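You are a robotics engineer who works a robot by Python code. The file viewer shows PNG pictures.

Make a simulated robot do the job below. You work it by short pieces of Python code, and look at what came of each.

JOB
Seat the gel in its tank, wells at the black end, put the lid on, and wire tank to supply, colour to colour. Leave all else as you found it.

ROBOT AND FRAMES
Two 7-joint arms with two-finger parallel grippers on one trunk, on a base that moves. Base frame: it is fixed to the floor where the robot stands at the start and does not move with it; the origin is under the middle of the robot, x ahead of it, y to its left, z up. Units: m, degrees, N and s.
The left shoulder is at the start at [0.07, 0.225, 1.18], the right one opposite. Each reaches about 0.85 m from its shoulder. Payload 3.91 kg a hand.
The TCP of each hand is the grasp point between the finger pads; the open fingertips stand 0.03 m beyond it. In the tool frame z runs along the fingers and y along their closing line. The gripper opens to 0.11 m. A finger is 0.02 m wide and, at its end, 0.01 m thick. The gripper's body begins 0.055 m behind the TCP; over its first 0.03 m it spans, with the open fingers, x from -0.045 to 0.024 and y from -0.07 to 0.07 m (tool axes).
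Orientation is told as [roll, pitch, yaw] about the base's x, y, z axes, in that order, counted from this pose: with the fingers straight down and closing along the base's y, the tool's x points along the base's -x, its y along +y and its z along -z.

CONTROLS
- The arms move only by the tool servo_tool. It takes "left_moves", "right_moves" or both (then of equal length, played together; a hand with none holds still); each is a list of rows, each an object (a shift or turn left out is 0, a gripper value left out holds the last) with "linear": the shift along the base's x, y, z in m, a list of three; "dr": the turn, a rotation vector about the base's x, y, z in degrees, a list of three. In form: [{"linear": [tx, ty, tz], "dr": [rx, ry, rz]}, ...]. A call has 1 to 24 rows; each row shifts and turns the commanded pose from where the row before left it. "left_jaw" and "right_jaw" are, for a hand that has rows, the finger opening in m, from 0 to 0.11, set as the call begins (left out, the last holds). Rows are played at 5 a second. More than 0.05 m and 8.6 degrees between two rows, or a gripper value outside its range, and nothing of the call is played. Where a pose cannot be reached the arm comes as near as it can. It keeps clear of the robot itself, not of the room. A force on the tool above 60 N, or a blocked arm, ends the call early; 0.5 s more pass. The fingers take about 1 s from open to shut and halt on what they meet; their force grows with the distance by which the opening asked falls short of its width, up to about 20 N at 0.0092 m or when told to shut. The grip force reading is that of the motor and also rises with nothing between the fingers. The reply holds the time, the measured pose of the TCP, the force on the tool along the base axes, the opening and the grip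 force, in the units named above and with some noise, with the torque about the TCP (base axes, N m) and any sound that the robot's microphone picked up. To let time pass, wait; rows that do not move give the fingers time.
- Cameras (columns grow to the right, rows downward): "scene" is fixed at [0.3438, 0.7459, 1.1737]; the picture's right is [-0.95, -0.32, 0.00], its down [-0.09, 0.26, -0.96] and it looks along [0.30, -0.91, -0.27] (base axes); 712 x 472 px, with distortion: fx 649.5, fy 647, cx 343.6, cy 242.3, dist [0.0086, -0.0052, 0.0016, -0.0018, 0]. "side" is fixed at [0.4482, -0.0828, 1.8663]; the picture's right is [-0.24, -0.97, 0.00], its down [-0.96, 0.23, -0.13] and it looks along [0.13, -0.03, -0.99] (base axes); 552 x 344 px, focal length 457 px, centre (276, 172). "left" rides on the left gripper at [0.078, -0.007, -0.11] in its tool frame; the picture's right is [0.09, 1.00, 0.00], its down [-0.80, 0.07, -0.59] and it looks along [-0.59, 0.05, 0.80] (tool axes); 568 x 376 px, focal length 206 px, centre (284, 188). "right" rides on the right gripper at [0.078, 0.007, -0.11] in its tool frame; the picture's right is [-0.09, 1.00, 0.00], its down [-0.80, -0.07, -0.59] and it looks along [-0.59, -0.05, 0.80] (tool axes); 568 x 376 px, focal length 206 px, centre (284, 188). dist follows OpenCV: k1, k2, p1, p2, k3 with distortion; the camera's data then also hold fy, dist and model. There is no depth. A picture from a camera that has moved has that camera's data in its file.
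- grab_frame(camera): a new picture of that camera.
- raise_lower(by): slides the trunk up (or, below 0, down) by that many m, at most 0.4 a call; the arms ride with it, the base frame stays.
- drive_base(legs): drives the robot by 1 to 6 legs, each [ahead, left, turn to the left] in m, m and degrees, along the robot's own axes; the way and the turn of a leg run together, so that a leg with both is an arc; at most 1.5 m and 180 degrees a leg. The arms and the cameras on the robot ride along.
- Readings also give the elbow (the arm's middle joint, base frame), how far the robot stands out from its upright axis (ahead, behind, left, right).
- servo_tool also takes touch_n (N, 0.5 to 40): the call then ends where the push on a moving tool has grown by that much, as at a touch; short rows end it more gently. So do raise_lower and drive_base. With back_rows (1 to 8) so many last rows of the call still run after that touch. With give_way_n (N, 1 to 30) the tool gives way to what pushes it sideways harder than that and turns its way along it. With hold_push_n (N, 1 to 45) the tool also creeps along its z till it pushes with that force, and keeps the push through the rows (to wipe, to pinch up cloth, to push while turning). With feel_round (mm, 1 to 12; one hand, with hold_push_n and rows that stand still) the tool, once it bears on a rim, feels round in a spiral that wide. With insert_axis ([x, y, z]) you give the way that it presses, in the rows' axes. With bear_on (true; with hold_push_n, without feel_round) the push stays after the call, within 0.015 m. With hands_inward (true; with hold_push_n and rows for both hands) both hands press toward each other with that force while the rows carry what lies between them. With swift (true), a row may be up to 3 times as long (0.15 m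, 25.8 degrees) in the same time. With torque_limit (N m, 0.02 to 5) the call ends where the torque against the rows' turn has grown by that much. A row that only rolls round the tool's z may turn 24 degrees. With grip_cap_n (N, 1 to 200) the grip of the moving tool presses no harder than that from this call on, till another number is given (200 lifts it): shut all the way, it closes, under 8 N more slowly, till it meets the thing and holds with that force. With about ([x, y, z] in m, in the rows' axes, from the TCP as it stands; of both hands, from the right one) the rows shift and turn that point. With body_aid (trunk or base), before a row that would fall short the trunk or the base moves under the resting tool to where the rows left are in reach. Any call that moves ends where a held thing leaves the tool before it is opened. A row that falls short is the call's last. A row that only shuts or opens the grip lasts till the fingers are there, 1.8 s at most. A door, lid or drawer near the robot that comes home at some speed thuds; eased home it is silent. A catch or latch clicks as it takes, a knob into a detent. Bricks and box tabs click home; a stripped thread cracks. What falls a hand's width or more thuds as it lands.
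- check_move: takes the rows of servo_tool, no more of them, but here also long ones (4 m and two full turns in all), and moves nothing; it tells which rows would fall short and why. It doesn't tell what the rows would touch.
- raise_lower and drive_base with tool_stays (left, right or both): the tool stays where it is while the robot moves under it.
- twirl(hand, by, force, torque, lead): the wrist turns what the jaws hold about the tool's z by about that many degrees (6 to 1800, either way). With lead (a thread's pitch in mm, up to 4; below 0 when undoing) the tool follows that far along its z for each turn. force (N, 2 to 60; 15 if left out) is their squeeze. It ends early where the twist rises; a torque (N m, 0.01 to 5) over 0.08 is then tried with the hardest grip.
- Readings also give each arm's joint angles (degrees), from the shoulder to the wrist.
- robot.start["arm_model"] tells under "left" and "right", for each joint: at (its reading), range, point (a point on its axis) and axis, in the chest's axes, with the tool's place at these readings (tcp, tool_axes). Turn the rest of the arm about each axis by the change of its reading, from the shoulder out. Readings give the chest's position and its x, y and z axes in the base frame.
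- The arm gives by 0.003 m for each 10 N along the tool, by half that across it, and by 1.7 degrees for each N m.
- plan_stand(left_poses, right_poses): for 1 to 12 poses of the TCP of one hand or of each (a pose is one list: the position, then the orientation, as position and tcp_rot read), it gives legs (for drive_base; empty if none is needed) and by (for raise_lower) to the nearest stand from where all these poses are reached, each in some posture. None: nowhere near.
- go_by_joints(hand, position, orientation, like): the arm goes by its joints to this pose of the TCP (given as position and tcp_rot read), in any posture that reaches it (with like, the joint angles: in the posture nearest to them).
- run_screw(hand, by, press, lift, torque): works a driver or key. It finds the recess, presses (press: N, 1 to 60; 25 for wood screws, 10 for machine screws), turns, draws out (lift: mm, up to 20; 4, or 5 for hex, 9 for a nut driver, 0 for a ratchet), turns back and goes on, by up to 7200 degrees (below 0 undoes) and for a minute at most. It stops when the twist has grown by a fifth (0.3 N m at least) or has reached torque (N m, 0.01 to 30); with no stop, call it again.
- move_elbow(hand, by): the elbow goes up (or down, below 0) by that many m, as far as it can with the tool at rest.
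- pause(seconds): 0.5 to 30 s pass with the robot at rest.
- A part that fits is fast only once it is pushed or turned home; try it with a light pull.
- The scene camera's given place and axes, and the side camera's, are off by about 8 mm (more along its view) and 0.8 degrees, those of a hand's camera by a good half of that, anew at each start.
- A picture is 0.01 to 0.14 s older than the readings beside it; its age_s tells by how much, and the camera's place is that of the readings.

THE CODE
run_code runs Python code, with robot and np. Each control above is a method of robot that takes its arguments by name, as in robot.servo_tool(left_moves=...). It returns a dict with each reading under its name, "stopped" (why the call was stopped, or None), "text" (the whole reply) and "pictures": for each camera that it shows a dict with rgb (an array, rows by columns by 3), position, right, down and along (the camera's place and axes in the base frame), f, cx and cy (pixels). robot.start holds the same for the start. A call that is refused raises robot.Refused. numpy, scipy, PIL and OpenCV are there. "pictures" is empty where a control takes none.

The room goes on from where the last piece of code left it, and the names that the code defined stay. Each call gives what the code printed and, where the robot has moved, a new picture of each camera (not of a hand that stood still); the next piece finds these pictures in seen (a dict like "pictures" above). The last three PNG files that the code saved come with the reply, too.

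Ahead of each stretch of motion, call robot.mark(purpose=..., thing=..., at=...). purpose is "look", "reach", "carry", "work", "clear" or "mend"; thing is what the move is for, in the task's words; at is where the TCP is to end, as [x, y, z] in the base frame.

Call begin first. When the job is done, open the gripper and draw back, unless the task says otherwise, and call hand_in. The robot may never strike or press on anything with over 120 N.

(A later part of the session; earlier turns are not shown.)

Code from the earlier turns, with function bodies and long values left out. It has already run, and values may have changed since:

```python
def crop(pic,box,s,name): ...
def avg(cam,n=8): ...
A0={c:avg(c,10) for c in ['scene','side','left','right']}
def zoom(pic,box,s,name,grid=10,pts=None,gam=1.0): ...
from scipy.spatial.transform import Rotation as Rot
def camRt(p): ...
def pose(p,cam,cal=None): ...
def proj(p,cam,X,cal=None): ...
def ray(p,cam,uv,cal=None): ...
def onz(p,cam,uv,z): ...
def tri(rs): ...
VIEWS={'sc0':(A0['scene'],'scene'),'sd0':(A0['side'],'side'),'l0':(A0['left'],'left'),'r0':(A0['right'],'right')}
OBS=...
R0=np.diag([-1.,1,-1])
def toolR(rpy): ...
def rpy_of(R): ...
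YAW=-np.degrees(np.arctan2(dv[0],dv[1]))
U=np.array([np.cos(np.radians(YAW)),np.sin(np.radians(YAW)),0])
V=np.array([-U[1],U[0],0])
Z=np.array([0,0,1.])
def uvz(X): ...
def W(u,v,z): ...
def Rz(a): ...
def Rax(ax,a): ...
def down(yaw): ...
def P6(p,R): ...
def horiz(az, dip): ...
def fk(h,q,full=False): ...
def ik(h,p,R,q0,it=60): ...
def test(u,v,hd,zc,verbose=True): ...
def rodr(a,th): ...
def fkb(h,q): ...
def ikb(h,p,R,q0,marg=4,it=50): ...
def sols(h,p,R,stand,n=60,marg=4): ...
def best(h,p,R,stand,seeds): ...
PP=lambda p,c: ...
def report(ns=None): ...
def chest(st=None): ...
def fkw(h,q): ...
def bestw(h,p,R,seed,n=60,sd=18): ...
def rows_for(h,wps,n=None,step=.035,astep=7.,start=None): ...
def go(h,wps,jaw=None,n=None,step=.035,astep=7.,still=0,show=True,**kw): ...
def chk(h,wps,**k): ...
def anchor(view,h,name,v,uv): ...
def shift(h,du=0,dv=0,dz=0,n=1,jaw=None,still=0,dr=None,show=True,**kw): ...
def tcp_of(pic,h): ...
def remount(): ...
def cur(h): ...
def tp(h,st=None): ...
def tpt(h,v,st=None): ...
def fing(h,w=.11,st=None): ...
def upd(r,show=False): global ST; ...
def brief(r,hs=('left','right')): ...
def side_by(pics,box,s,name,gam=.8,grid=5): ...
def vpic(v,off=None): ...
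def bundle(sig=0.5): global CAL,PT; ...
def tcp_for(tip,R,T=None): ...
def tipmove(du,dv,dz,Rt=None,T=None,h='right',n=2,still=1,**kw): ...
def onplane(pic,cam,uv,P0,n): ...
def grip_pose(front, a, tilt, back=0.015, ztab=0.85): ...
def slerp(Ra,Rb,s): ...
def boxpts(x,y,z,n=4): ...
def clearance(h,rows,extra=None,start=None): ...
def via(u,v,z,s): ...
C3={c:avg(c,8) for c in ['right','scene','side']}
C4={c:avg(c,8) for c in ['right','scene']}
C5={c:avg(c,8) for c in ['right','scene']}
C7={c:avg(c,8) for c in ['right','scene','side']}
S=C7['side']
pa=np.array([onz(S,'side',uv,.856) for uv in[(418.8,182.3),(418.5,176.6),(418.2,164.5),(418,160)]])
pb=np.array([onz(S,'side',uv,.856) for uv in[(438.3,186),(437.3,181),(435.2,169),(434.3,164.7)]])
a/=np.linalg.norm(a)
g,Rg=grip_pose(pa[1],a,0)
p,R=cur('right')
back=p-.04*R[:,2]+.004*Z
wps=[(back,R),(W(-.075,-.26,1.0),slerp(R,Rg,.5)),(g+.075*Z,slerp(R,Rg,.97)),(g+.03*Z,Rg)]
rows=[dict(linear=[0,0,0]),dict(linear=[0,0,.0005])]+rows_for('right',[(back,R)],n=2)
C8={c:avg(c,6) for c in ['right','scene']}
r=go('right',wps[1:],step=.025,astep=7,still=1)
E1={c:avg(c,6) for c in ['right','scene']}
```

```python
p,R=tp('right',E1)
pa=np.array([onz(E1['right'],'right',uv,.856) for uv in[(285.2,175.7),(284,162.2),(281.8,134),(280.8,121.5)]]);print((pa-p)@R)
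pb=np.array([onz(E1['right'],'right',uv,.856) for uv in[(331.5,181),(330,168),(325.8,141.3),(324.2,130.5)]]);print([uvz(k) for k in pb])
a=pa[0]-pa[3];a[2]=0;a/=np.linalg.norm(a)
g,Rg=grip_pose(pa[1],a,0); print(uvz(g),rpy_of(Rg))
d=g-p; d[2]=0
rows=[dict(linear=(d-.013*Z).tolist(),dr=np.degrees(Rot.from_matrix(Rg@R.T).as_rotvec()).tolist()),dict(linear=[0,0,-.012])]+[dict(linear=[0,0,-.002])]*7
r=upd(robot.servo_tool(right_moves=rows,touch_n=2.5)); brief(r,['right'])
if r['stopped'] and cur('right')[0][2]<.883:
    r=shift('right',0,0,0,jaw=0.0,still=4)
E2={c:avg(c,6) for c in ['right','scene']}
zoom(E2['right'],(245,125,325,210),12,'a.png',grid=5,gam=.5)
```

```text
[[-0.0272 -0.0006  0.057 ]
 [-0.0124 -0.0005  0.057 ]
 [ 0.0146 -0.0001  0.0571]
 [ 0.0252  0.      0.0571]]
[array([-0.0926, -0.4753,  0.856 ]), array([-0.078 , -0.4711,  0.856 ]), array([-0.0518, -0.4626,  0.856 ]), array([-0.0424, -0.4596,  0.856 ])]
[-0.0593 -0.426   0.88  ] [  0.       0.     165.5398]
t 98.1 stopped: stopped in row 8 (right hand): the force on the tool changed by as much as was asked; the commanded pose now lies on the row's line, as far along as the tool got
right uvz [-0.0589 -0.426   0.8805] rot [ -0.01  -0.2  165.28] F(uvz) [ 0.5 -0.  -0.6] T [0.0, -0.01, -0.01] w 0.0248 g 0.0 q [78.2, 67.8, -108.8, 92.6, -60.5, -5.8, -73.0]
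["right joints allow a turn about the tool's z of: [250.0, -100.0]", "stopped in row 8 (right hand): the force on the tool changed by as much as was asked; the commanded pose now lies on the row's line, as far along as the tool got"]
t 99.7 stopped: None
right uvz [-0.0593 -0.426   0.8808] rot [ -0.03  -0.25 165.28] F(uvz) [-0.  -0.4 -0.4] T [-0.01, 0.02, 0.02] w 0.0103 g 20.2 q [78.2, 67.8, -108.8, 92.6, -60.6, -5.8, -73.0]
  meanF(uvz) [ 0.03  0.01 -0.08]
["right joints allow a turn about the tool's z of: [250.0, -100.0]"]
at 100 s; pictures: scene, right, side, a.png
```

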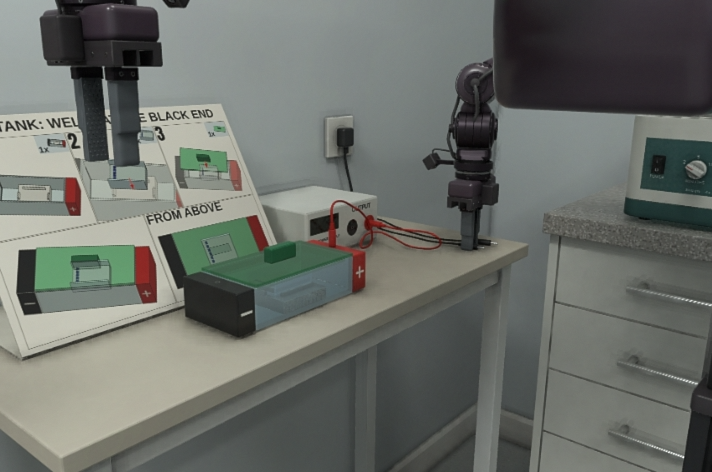

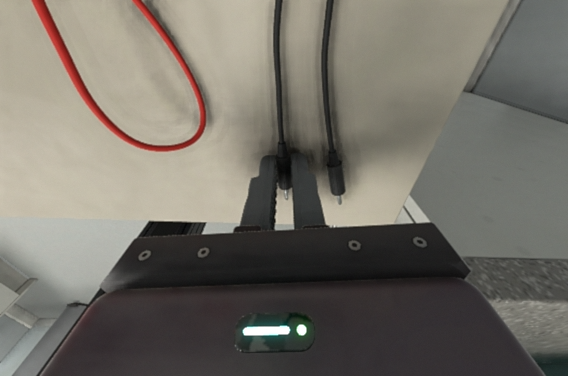

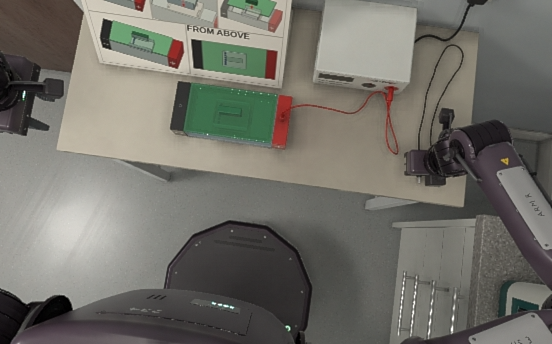

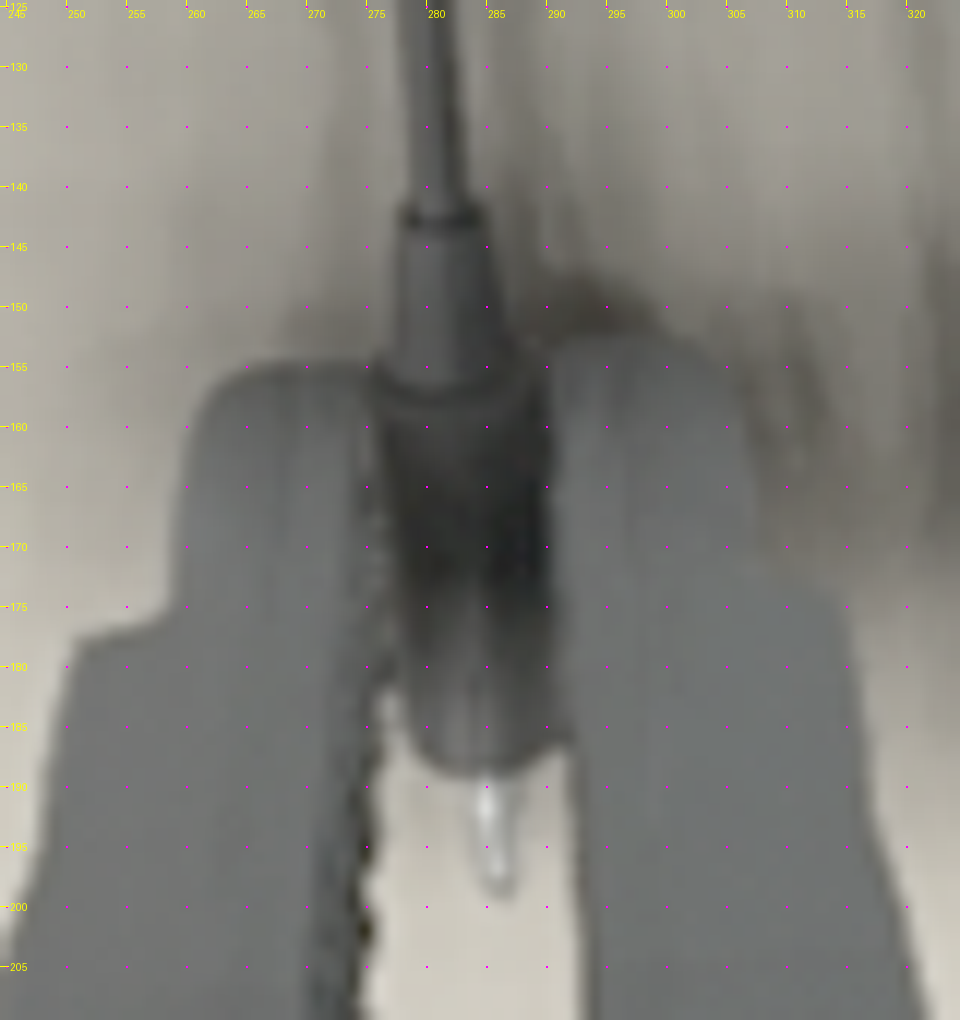

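```python
p,R=tp('right',E2)
pl=np.array([(onz(E2['right'],'right',uv,p[2]-.0246)-p)@R for uv in[(286.1,199.4),(285,185.6),(282.3,155.6)]]);print(pl)
TIP=np.array([pl[0][0],0,.0246]); AXT=np.array([-1.,0,0])
Rs=down(YAW); goal=tcp_for(PT['supB']-.009*U,Rs)
wps=[(W(-.056,-.424,.915),down(152)),(W(-.03,-.39,.975),down(100)),(W(.02,-.315,.975),down(35)),(W(.055,-.289,.935),down(YAW+10)),(goal,Rs)]
rows=rows_for('right',wps,n=24,step=.03,astep=8)
print(max(np.linalg.norm(x['dr']) for x in rows)); clearance('right',rows,TIP); c=robot.check_move(right_moves=rows)['text']; print(c)
if c.startswith('every'):
    robot.mark(purpose='carry',thing='black lead, plug for the supply',at=tcp_for(PT['supB']+.0147*U,Rs).tolist())
    r=upd(robot.servo_tool(right_moves=rows)); brief(r,['right'])
    E3={c:avg(c,8) for c in ['right','scene']}
    p,R=tp('right',E3); print('tip',uvz(p+R@TIP))
    zoom(E3['right'],(245,135,325,230),12,'a.png',grid=5,gam=.6,pts=proj(E3['right'],'right',np.array([PT['supB'],p+R@TIP])))
    zoom(E3['scene'],(330,195,400,255),16,'b.png',grid=5,gam=.6,pts=proj(E3['scene'],'scene',np.array([PT['supB'],p+R@TIP])))
```

```text
[[-0.0299 -0.0001  0.0247]
 [-0.0154  0.0001  0.0247]
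 [ 0.0115  0.0003  0.0245]]
8.124279478190578
{('body', 'supply'): (0.031, 23), ('fing', 'supply'): (0.029, 23), ('fing', 'table'): (0.013, 0), ('tip', 'supply'): (0.009, 23), ('tip', 'table'): (0.018, 0)}
every row is in reach
t 104.9 stopped: None
right uvz [ 0.069  -0.2895  0.915 ] rot [ -0.12   0.37 -20.95] F(uvz) [-1.4  0.4  0.9] T [-0.03, 0.01, 0.0] w 0.0103 g 20.1 q [82.2, 37.3, -104.8, 71.3, -69.5, 0.3, 124.1]
["right joints allow a turn about the tool's z of: [50.0, -310.0]"]
tip [ 0.0987 -0.2893  0.8902]
at 105 s; pictures: scene, right, side, a.png, b.png
```

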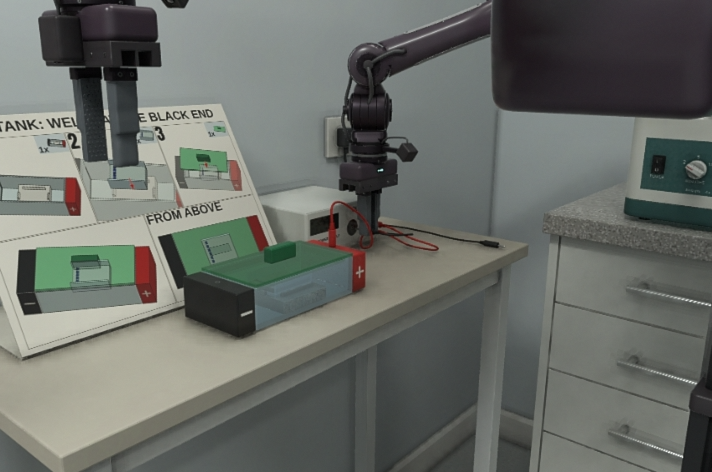

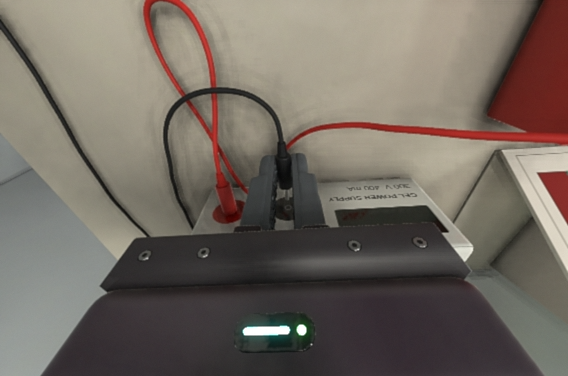

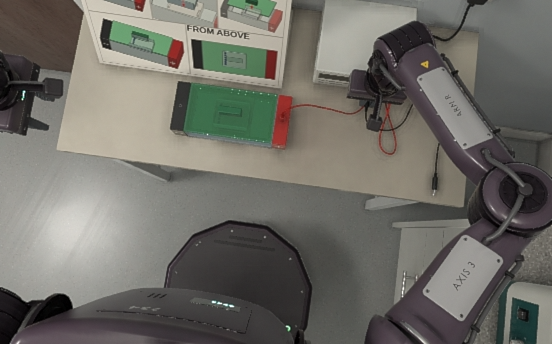

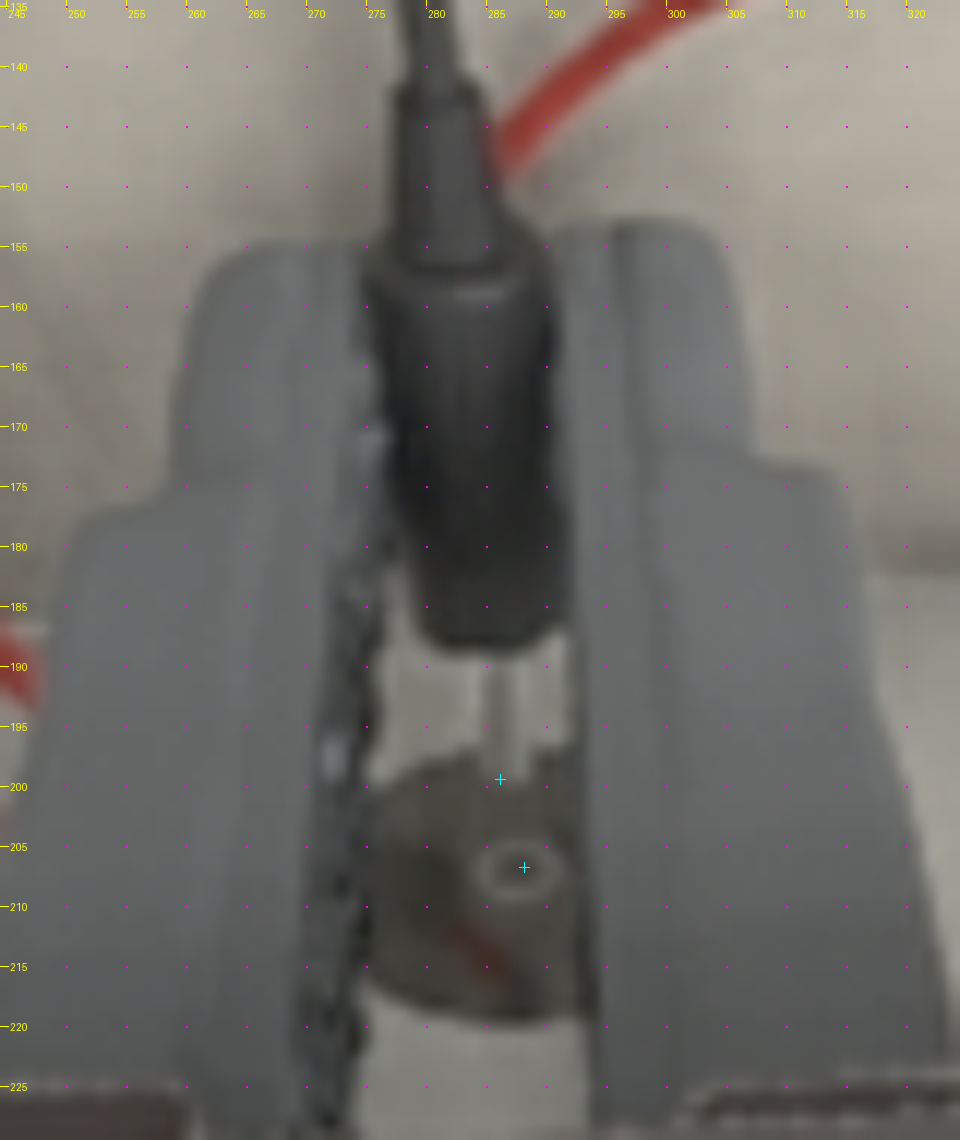

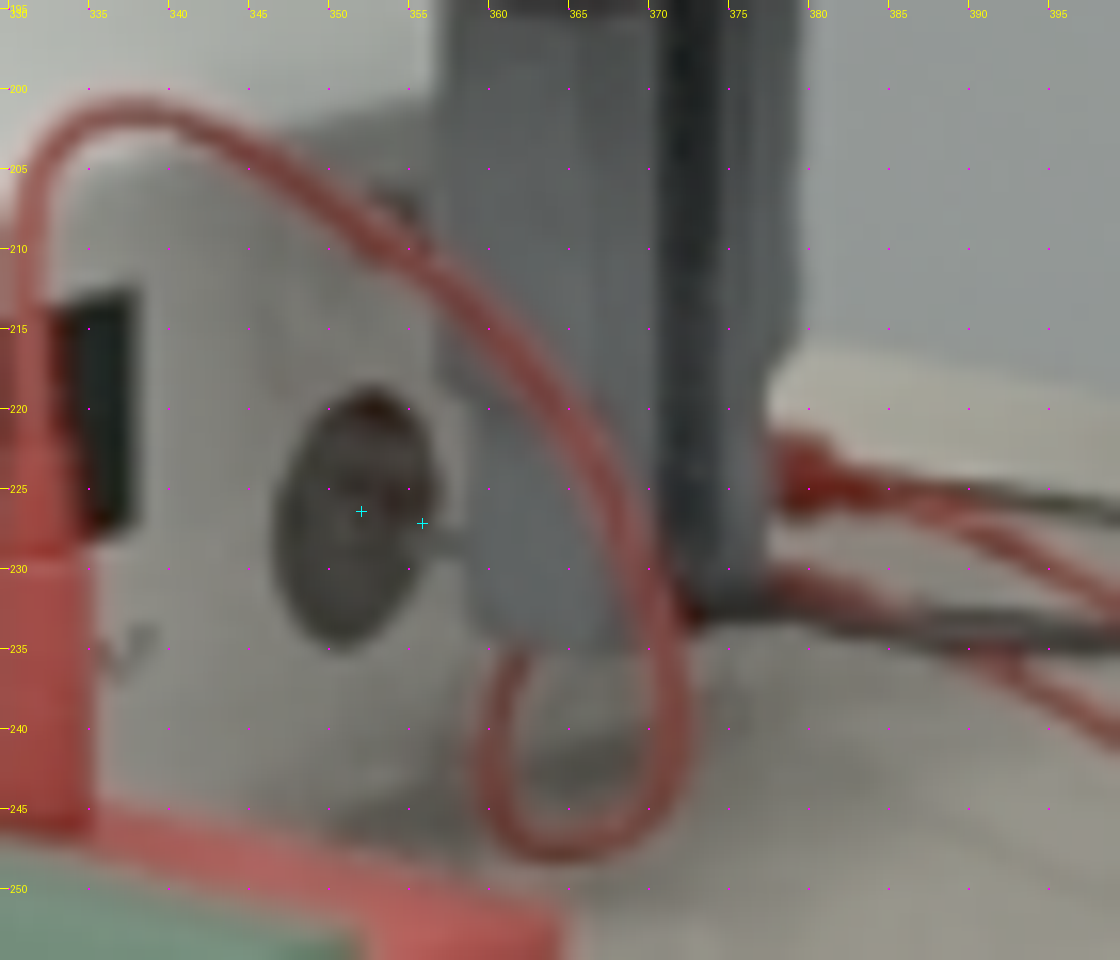

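```python
r=tipmove(.005,.0003,.0008,Rs)
E4={c:avg(c,8) for c in ['right','scene']}
p,R=tp('right',E4); print('tip',uvz(p+R@TIP),'sock',uvz(PT['supB']))
zoom(E4['right'],(265,175,305,220),22,'a.png',grid=5,gam=.5,pts=proj(E4['right'],'right',np.array([p+R@TIP,p+R@(TIP+.003*AXT)])))
side_by([A0['scene'],E4['scene']],(340,215,370,238),24,'b.png',gam=.55)
```

```text
t 105.7 stopped: None
right uvz [ 0.0731 -0.2878  0.915 ] rot [ -0.07  -0.31 -22.02] F(uvz) [-0.  -0.5  0.1] T [0.04, -0.05, -0.02] w 0.0103 g 20.2 q [82.2, 36.9, -104.5, 70.7, -69.5, 0.0, 124.9]
["right joints allow a turn about the tool's z of: [50.0, -310.0]"]
tip [ 0.1031 -0.2881  0.8906] sock [ 0.1067 -0.2881  0.8905]
at 106 s; pictures: scene, right, side, a.png, _t.png, b.png
```

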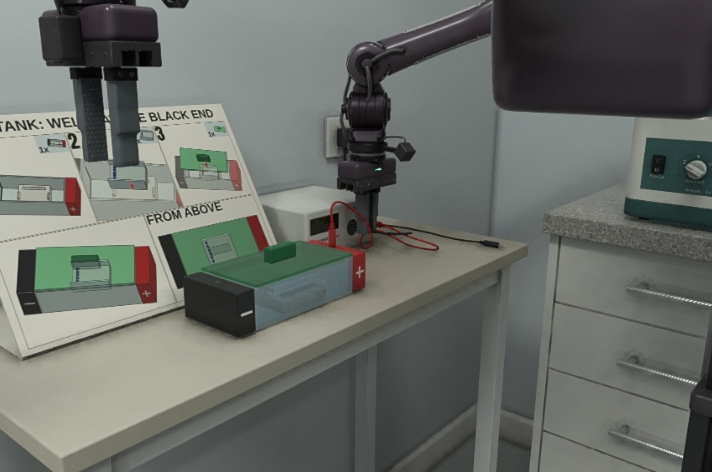

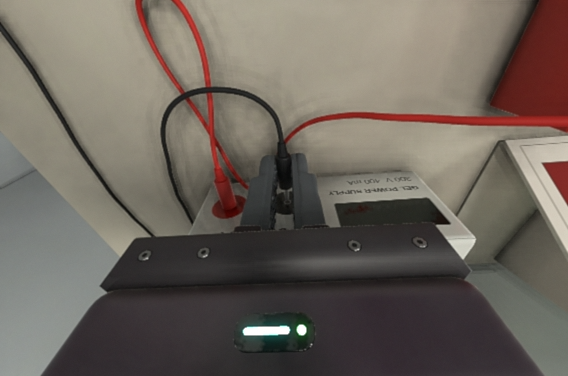

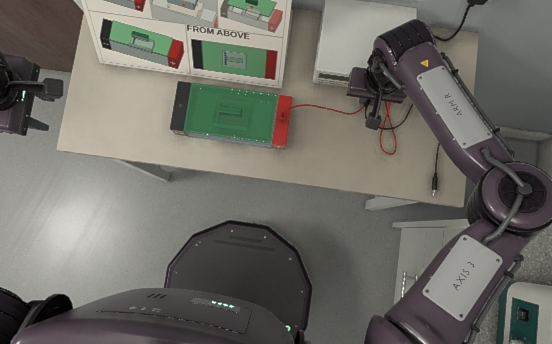

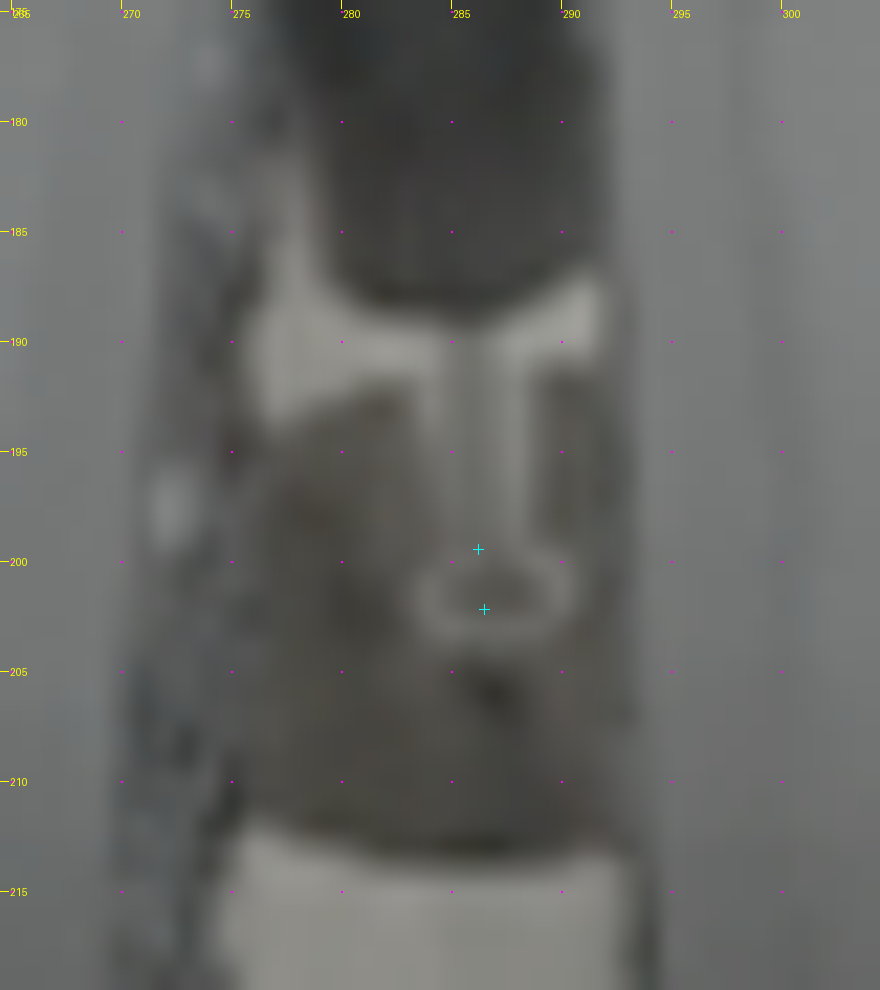

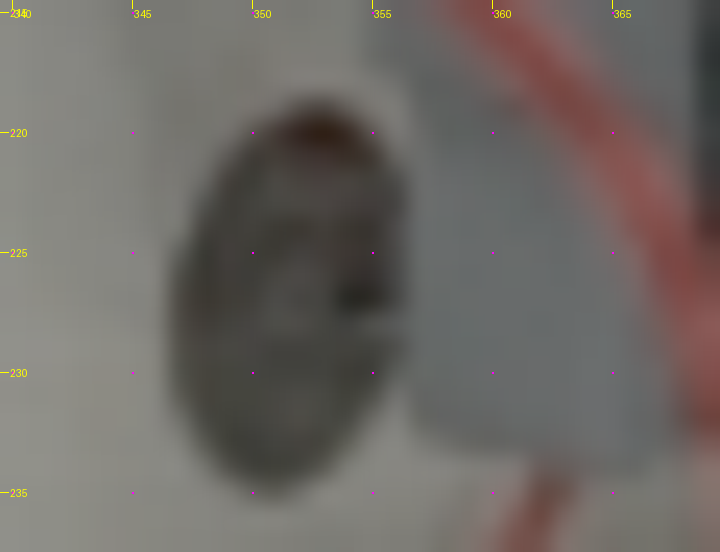

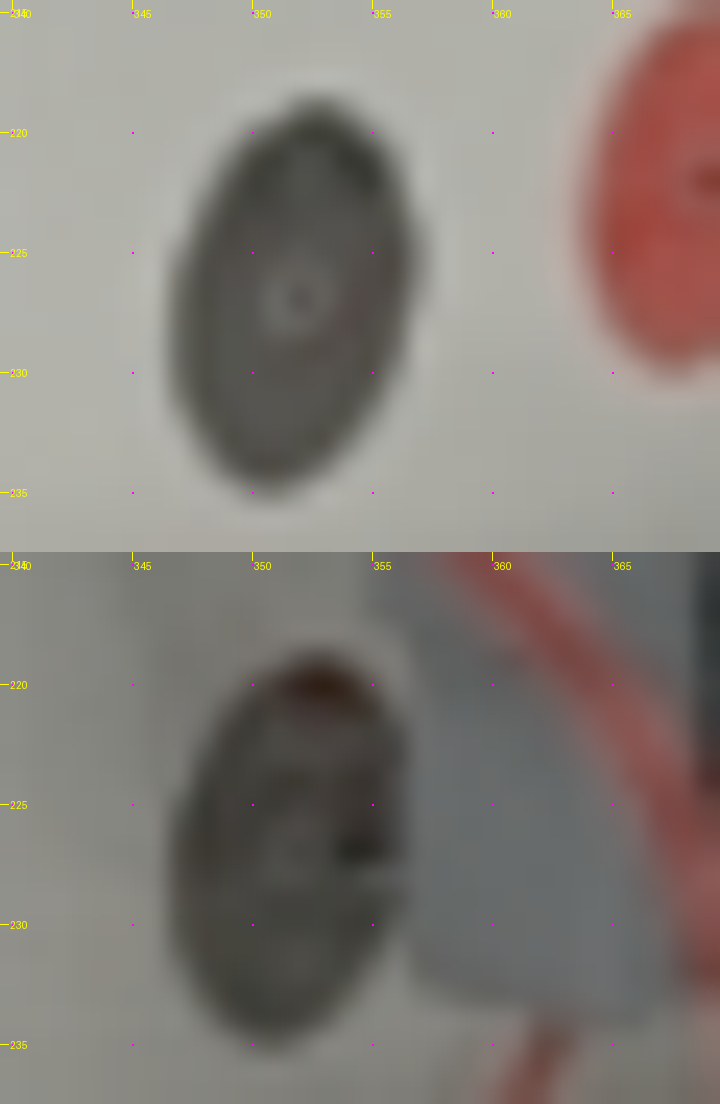

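```python
robot.mark(purpose='work',thing='black lead, plug for the supply',at=tcp_for(PT['supB']+.0147*U,Rs).tolist())
rows=[dict(linear=(.002*U+.0002*V).tolist())]+[dict(linear=(.002*U).tolist())]*4
r=upd(robot.servo_tool(right_moves=rows,touch_n=5)); brief(r,['right'])
p,R=cur('right'); tip=uvz(p+R@TIP); print('tip',tip)
if tip[0]>.1105 and not r['stopped']:
    rows=[dict(linear=(.002*U).tolist())]*7
    r=upd(robot.servo_tool(right_moves=rows,touch_n=15)); brief(r,['right'])
E5={c:avg(c,8) for c in ['right','scene']}
p,R=tp('right',E5); print('tip',uvz(p+R@TIP))
zoom(E5['right'],(195,140,325,220),10,'a.png',grid=5,gam=.55)
```

```text
t 107.2 stopped: None
right uvz [ 0.0834 -0.2883  0.9146] rot [ -0.36   0.01 -22.09] F(uvz) [-2.4 -0.2  0.1] T [-0.01, 0.07, -0.04] w 0.0103 g 19.8 q [82.1, 34.7, -104.6, 66.7, -69.7, 1.2, 123.4]
["right joints allow a turn about the tool's z of: [60.0, -310.0]"]
tip [ 0.1132 -0.2887  0.89  ]
t 108.9 stopped: None
right uvz [ 0.09   -0.2881  0.9146] rot [ -0.01   0.81 -21.93] F(uvz) [-16.   -0.2   1.7] T [0.09, 0.27, 0.03] w 0.0103 g 19.9 q [81.9, 31.8, -104.9, 61.4, -70.5, 3.3, 121.1]
["right joints allow a turn about the tool's z of: [60.0, -310.0]", 'heard: snap']
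tip [ 0.1195 -0.2883  0.8895]
at 109 s; pictures: scene, right, side, a.png
```

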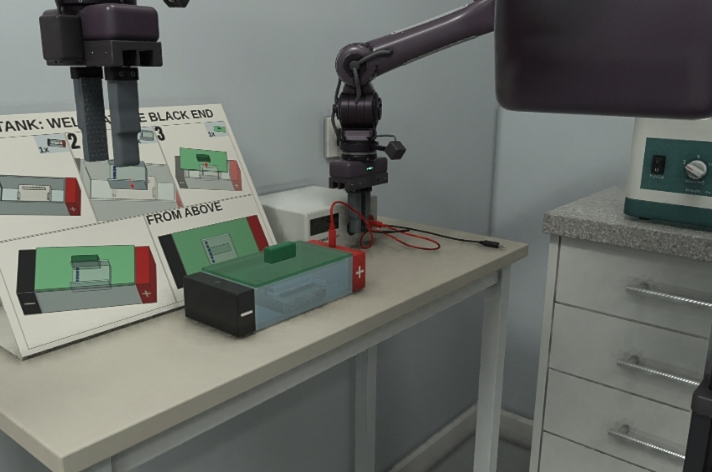

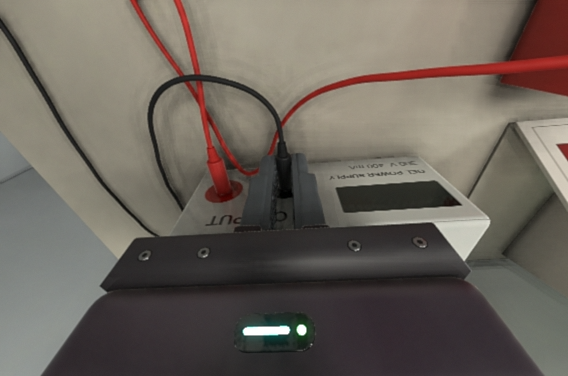

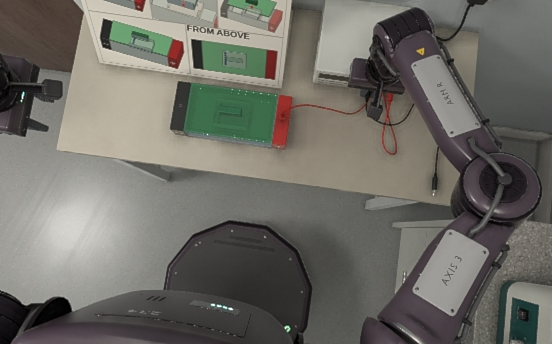

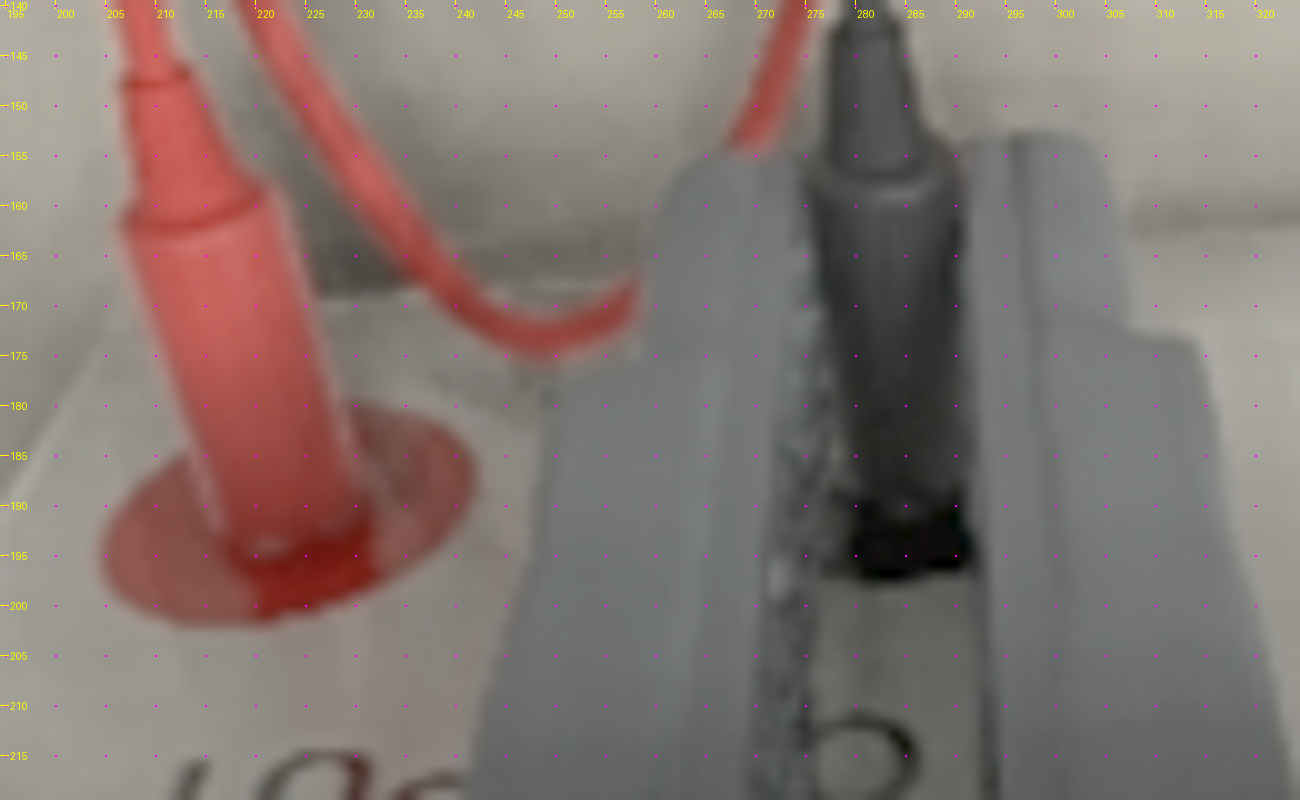

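```python
r=shift('right',-.011,0,0,n=4,still=3)
E6={c:avg(c,8) for c in ['right','side','scene']}
zoom(E6['right'],(195,140,325,220),10,'a.png',grid=5,gam=.55)
zoom(E6['side'],(415,150,455,205),16,'b.png',grid=5)
```

```text
t 110.3 stopped: None
right uvz [ 0.0899 -0.2873  0.914 ] rot [ -0.05  -0.57 -22.31] F(uvz) [ 7.  -1.9 -4.2] T [-0.08, -0.03, -0.04] w 0.0103 g 20.6 q [82.0, 34.5, -104.1, 66.1, -69.5, 0.9, 123.1]
  meanF(uvz) [ 6.98 -2.47 -4.41]
["right joints allow a turn about the tool's z of: [60.0, -310.0]"]
at 110 s; pictures: scene, side, a.png, b.png
```

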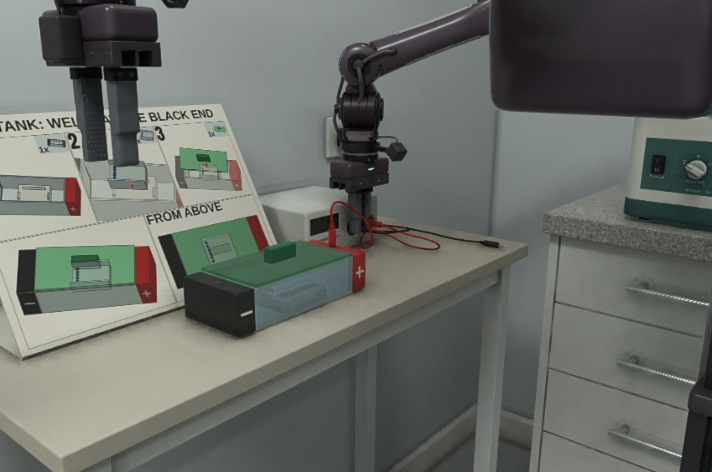

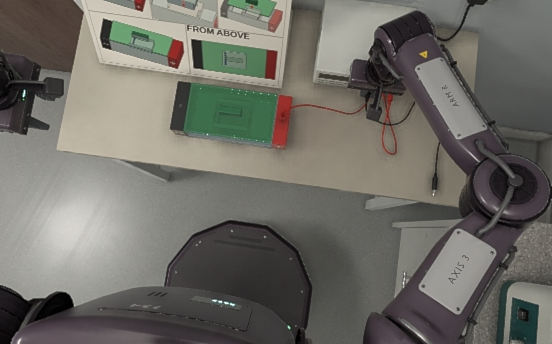

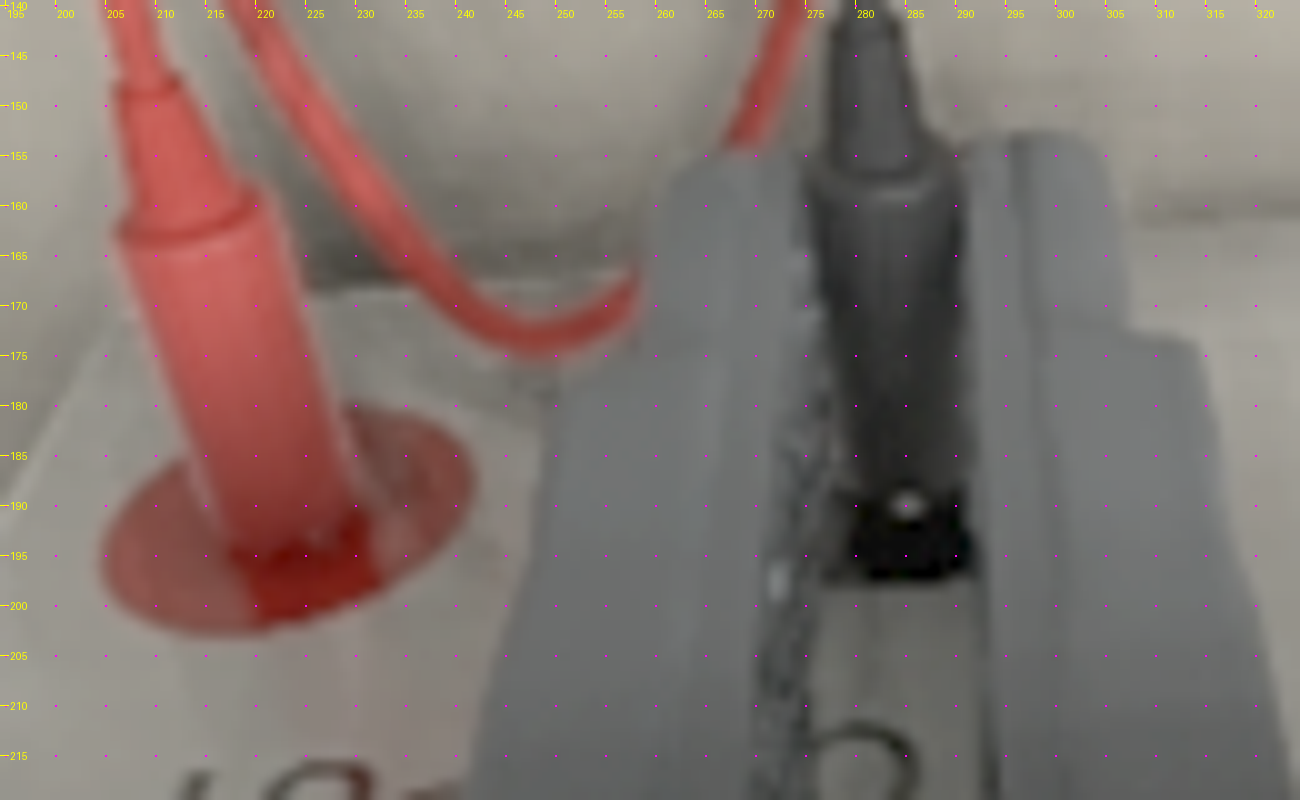

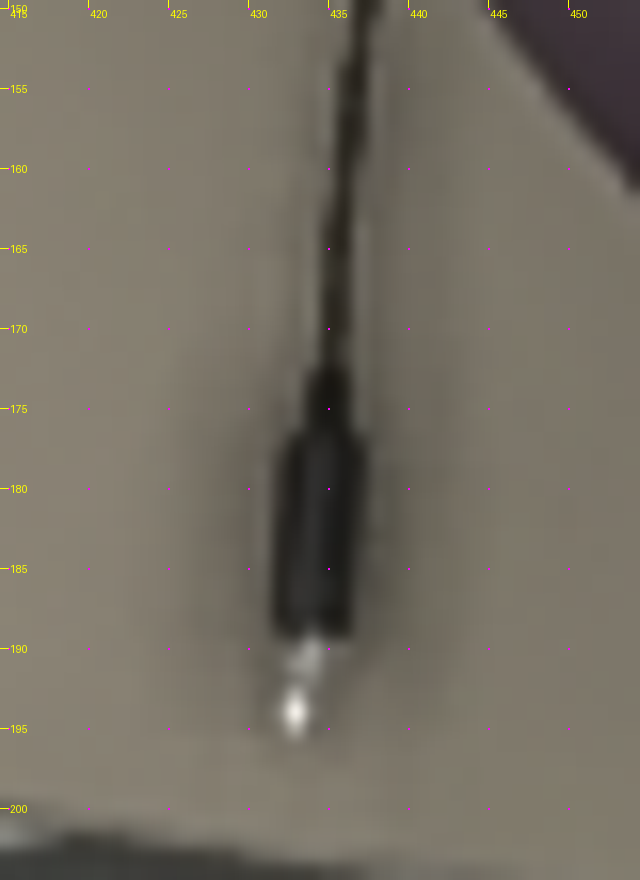

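```python
S=E6['side']
pb=np.array([onz(S,'side',uv,.856) for uv in[(433.3,195),(433.9,189.4),(434.6,176.8),(435,172.5)]]);print([uvz(k) for k in pb])
a=pb[1]-pb[3];a[2]=0;a/=np.linalg.norm(a)
g,Rg=grip_pose(pb[1],a,12); print(uvz(g),rpy_of(Rg))
r=shift('right',.0045,0,0,n=2,still=1)
robot.mark(purpose='clear',thing='black lead, plug for the supply',at=W(.085,-.288,.95).tolist())
rows=[dict(linear=[0,0,0]),dict(linear=[0,0,0]),dict(linear=(.012*Z-.002*U).tolist()),dict(linear=(.022*Z-.004*U).tolist())]
r=upd(robot.servo_tool(right_moves=rows,right_jaw=0.026)); brief(r,['right'])
E7={c:avg(c,6) for c in ['right']}
p,R=cur('right')
yb=np.degrees(np.arctan2(a[1],a[0]))%360
wps=[(W(.03,-.345,.99),Rz(45)@Rax([0,1,0],-4)@R0),(W(-.05,-.435,.97),Rz(120)@Rax([0,1,0],-9)@R0),(g+.032*Z,Rg)]
rows=rows_for('right',wps,n=24,step=.03,astep=8)
print(max(np.linalg.norm(x['dr']) for x in rows)); clearance('right',rows); c=robot.check_move(right_moves=rows)['text']; print(c)
if c.startswith('every'):
    robot.mark(purpose='reach',thing='black lead, plug for the tank',at=g.tolist())
    r=upd(robot.servo_tool(right_moves=rows)); brief(r,['right'])
    F1={c:avg(c,6) for c in ['right','scene','side']}
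    zoom(F1['right'],(235,100,335,215),8,'a.png',grid=5,gam=.7)
    zoom(F1['scene'],(300,180,460,280),8,'b.png',gam=.7)
zoom(E7['right'],(205,110,325,215),9,'c.png',grid=5,gam=.55)
```

```text
[array([-0.1116, -0.4647,  0.856 ]), array([-0.0991, -0.4648,  0.856 ]), array([-0.0709, -0.4637,  0.856 ]), array([-0.0612, -0.4637,  0.856 ])]
[-0.0787 -0.4642  0.8814] [  0.    -12.    160.208]
t 111.1 stopped: None
right uvz [ 0.0906 -0.287   0.9144] rot [ -0.08  -0.13 -22.1 ] F(uvz) [-1.2 -2.1  1.1] T [-0.09, 0.02, -0.02] w 0.0103 g 20.0 q [81.8, 33.5, -104.2, 64.3, -69.8, 1.6, 122.3]
["right joints allow a turn about the tool's z of: [60.0, -310.0]"]
t 112.8 stopped: None
right uvz [ 0.0829 -0.2877  0.9498] rot [ -0.15  -0.15 -22.17] F(uvz) [0.  1.1 0.1] T [0.02, -0.02, -0.04] w 0.0258 g 0.1 q [85.5, 36.3, -103.6, 69.9, -73.2, 1.9, 124.7]
["right joints allow a turn about the tool's z of: [50.0, -310.0]"]
7.944733423218594
{('fing', 'supply'): (0.015, 0), ('fing', 'table'): (0.032, 23)}
every row is in reach
t 118.0 stopped: None
right uvz [-0.0754 -0.4641  0.9144] rot [  0.28 -12.19 160.27] F(uvz) [-0.6  0.4  0.2] T [0.01, -0.02, -0.01] w 0.0258 g 0.1 q [97.3, 62.4, -129.7, 86.3, -68.4, 9.6, -69.4]
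["right joints allow a turn about the tool's z of: [250.0, -100.0]"]
at 118 s; pictures: scene, right, side, a.png, b.png, c.png
```

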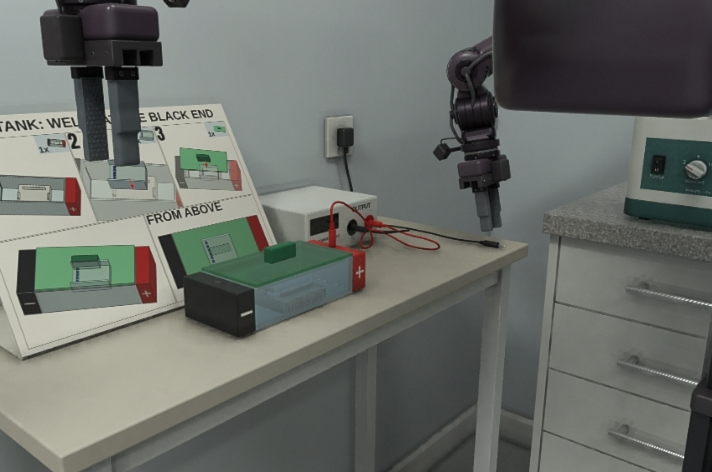

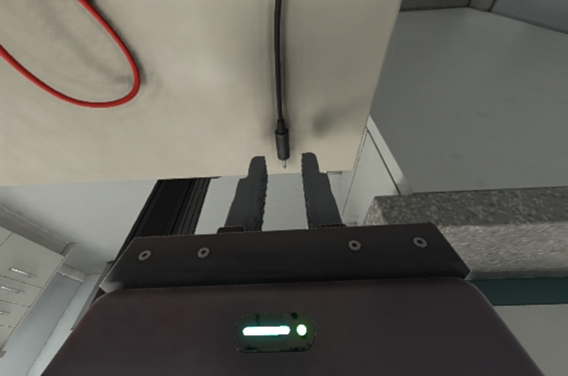

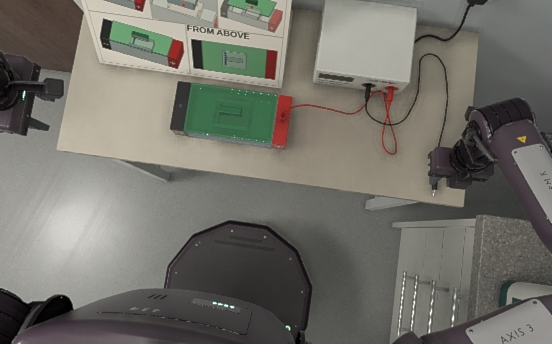

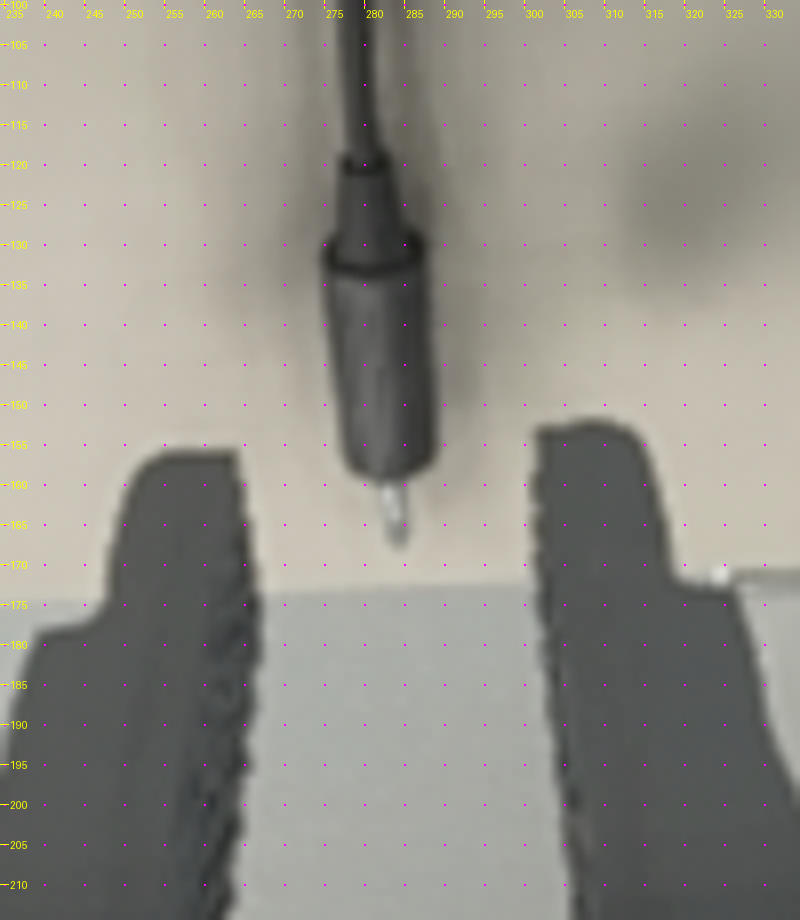

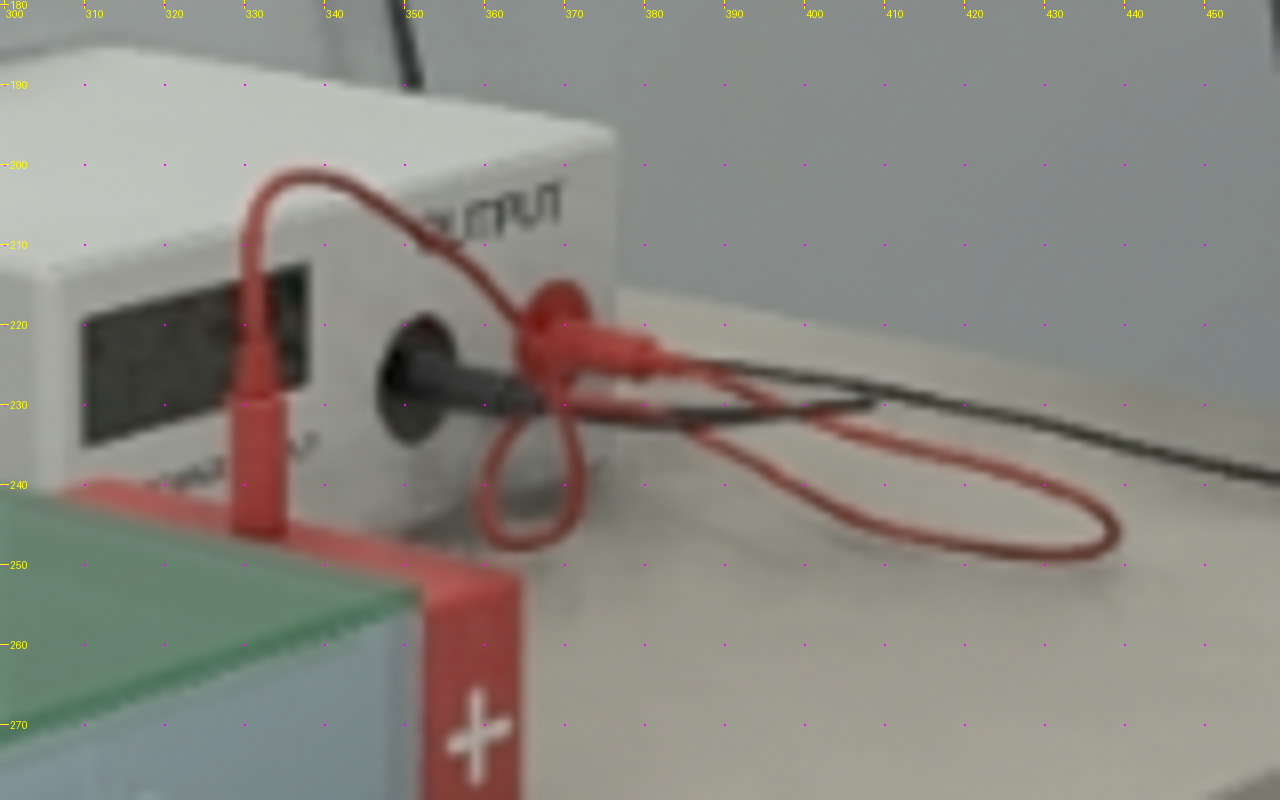

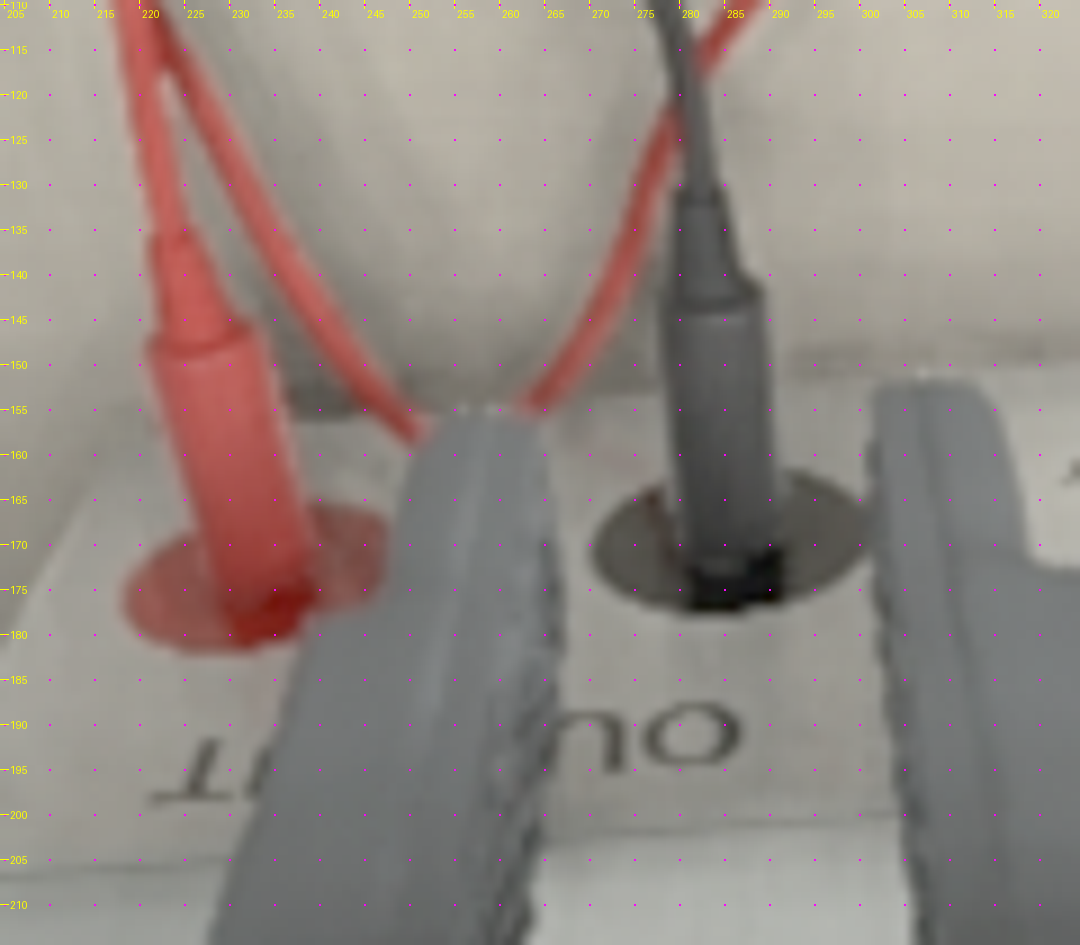

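```python
p,R=tp('right',F1)
pb=np.array([onz(F1['right'],'right',uv,.856) for uv in[(284.3,167.8),(283.2,156),(281,130.5),(279.9,119.5)]]);print([uvz(k) for k in pb])
a=pb[0]-pb[3];a[2]=0;a/=np.linalg.norm(a)
g,Rg=grip_pose(pb[1],a,12); print(uvz(g),rpy_of(Rg))
d=g-p; d[2]=0
rows=[dict(linear=(d-.013*Z).tolist(),dr=np.degrees(Rot.from_matrix(Rg@R.T).as_rotvec()).tolist()),dict(linear=[0,0,-.012])]+[dict(linear=[0,0,-.002])]*7
r=upd(robot.servo_tool(right_moves=rows,touch_n=2.5)); brief(r,['right'])
if r['stopped'] and cur('right')[0][2]<.8845:
    r=shift('right',0,0,0,jaw=0.0,still=4)
F2={c:avg(c,6) for c in ['right','scene']}
zoom(F2['right'],(245,125,325,210),12,'a.png',grid=5,gam=.5)
```

```text
[array([-0.1116, -0.4645,  0.856 ]), array([-0.0967, -0.4641,  0.856 ]), array([-0.0694, -0.4637,  0.856 ]), array([-0.0594, -0.4634,  0.856 ])]
[-0.0763 -0.4637  0.8814] [  0.    -12.    159.529]
t 120.5 stopped: stopped in row 7 (right hand): the force on the tool changed by as much as was asked; the commanded pose now lies on the row's line, as far along as the tool got
right uvz [-0.0773 -0.462   0.8819] rot [ -0.1  -11.91 159.71] F(uvz) [-0.2  0.2 -0.1] T [-0.01, 0.03, -0.01] w 0.0258 g 0.0 q [88.2, 61.7, -123.8, 82.8, -65.7, 7.5, -70.2]
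["right joints allow a turn about the tool's z of: [250.0, -110.0]", "stopped in row 7 (right hand): the force on the tool changed by as much as was asked; the commanded pose now lies on the row's line, as far along as the tool got"]
t 122.0 stopped: None
right uvz [-0.0772 -0.4635  0.8824] rot [ -0.22 -11.97 159.85] F(uvz) [0.7 0.2 0.4] T [-0.02, 0.05, 0.01] w 0.0107 g 20.3 q [88.2, 61.5, -123.8, 82.5, -65.8, 7.7, -70.4]
  meanF(uvz) [-0.12 -0.08  0.03]
["right joints allow a turn about the tool's z of: [250.0, -110.0]"]
at 122 s; pictures: scene, right, side, a.png
```

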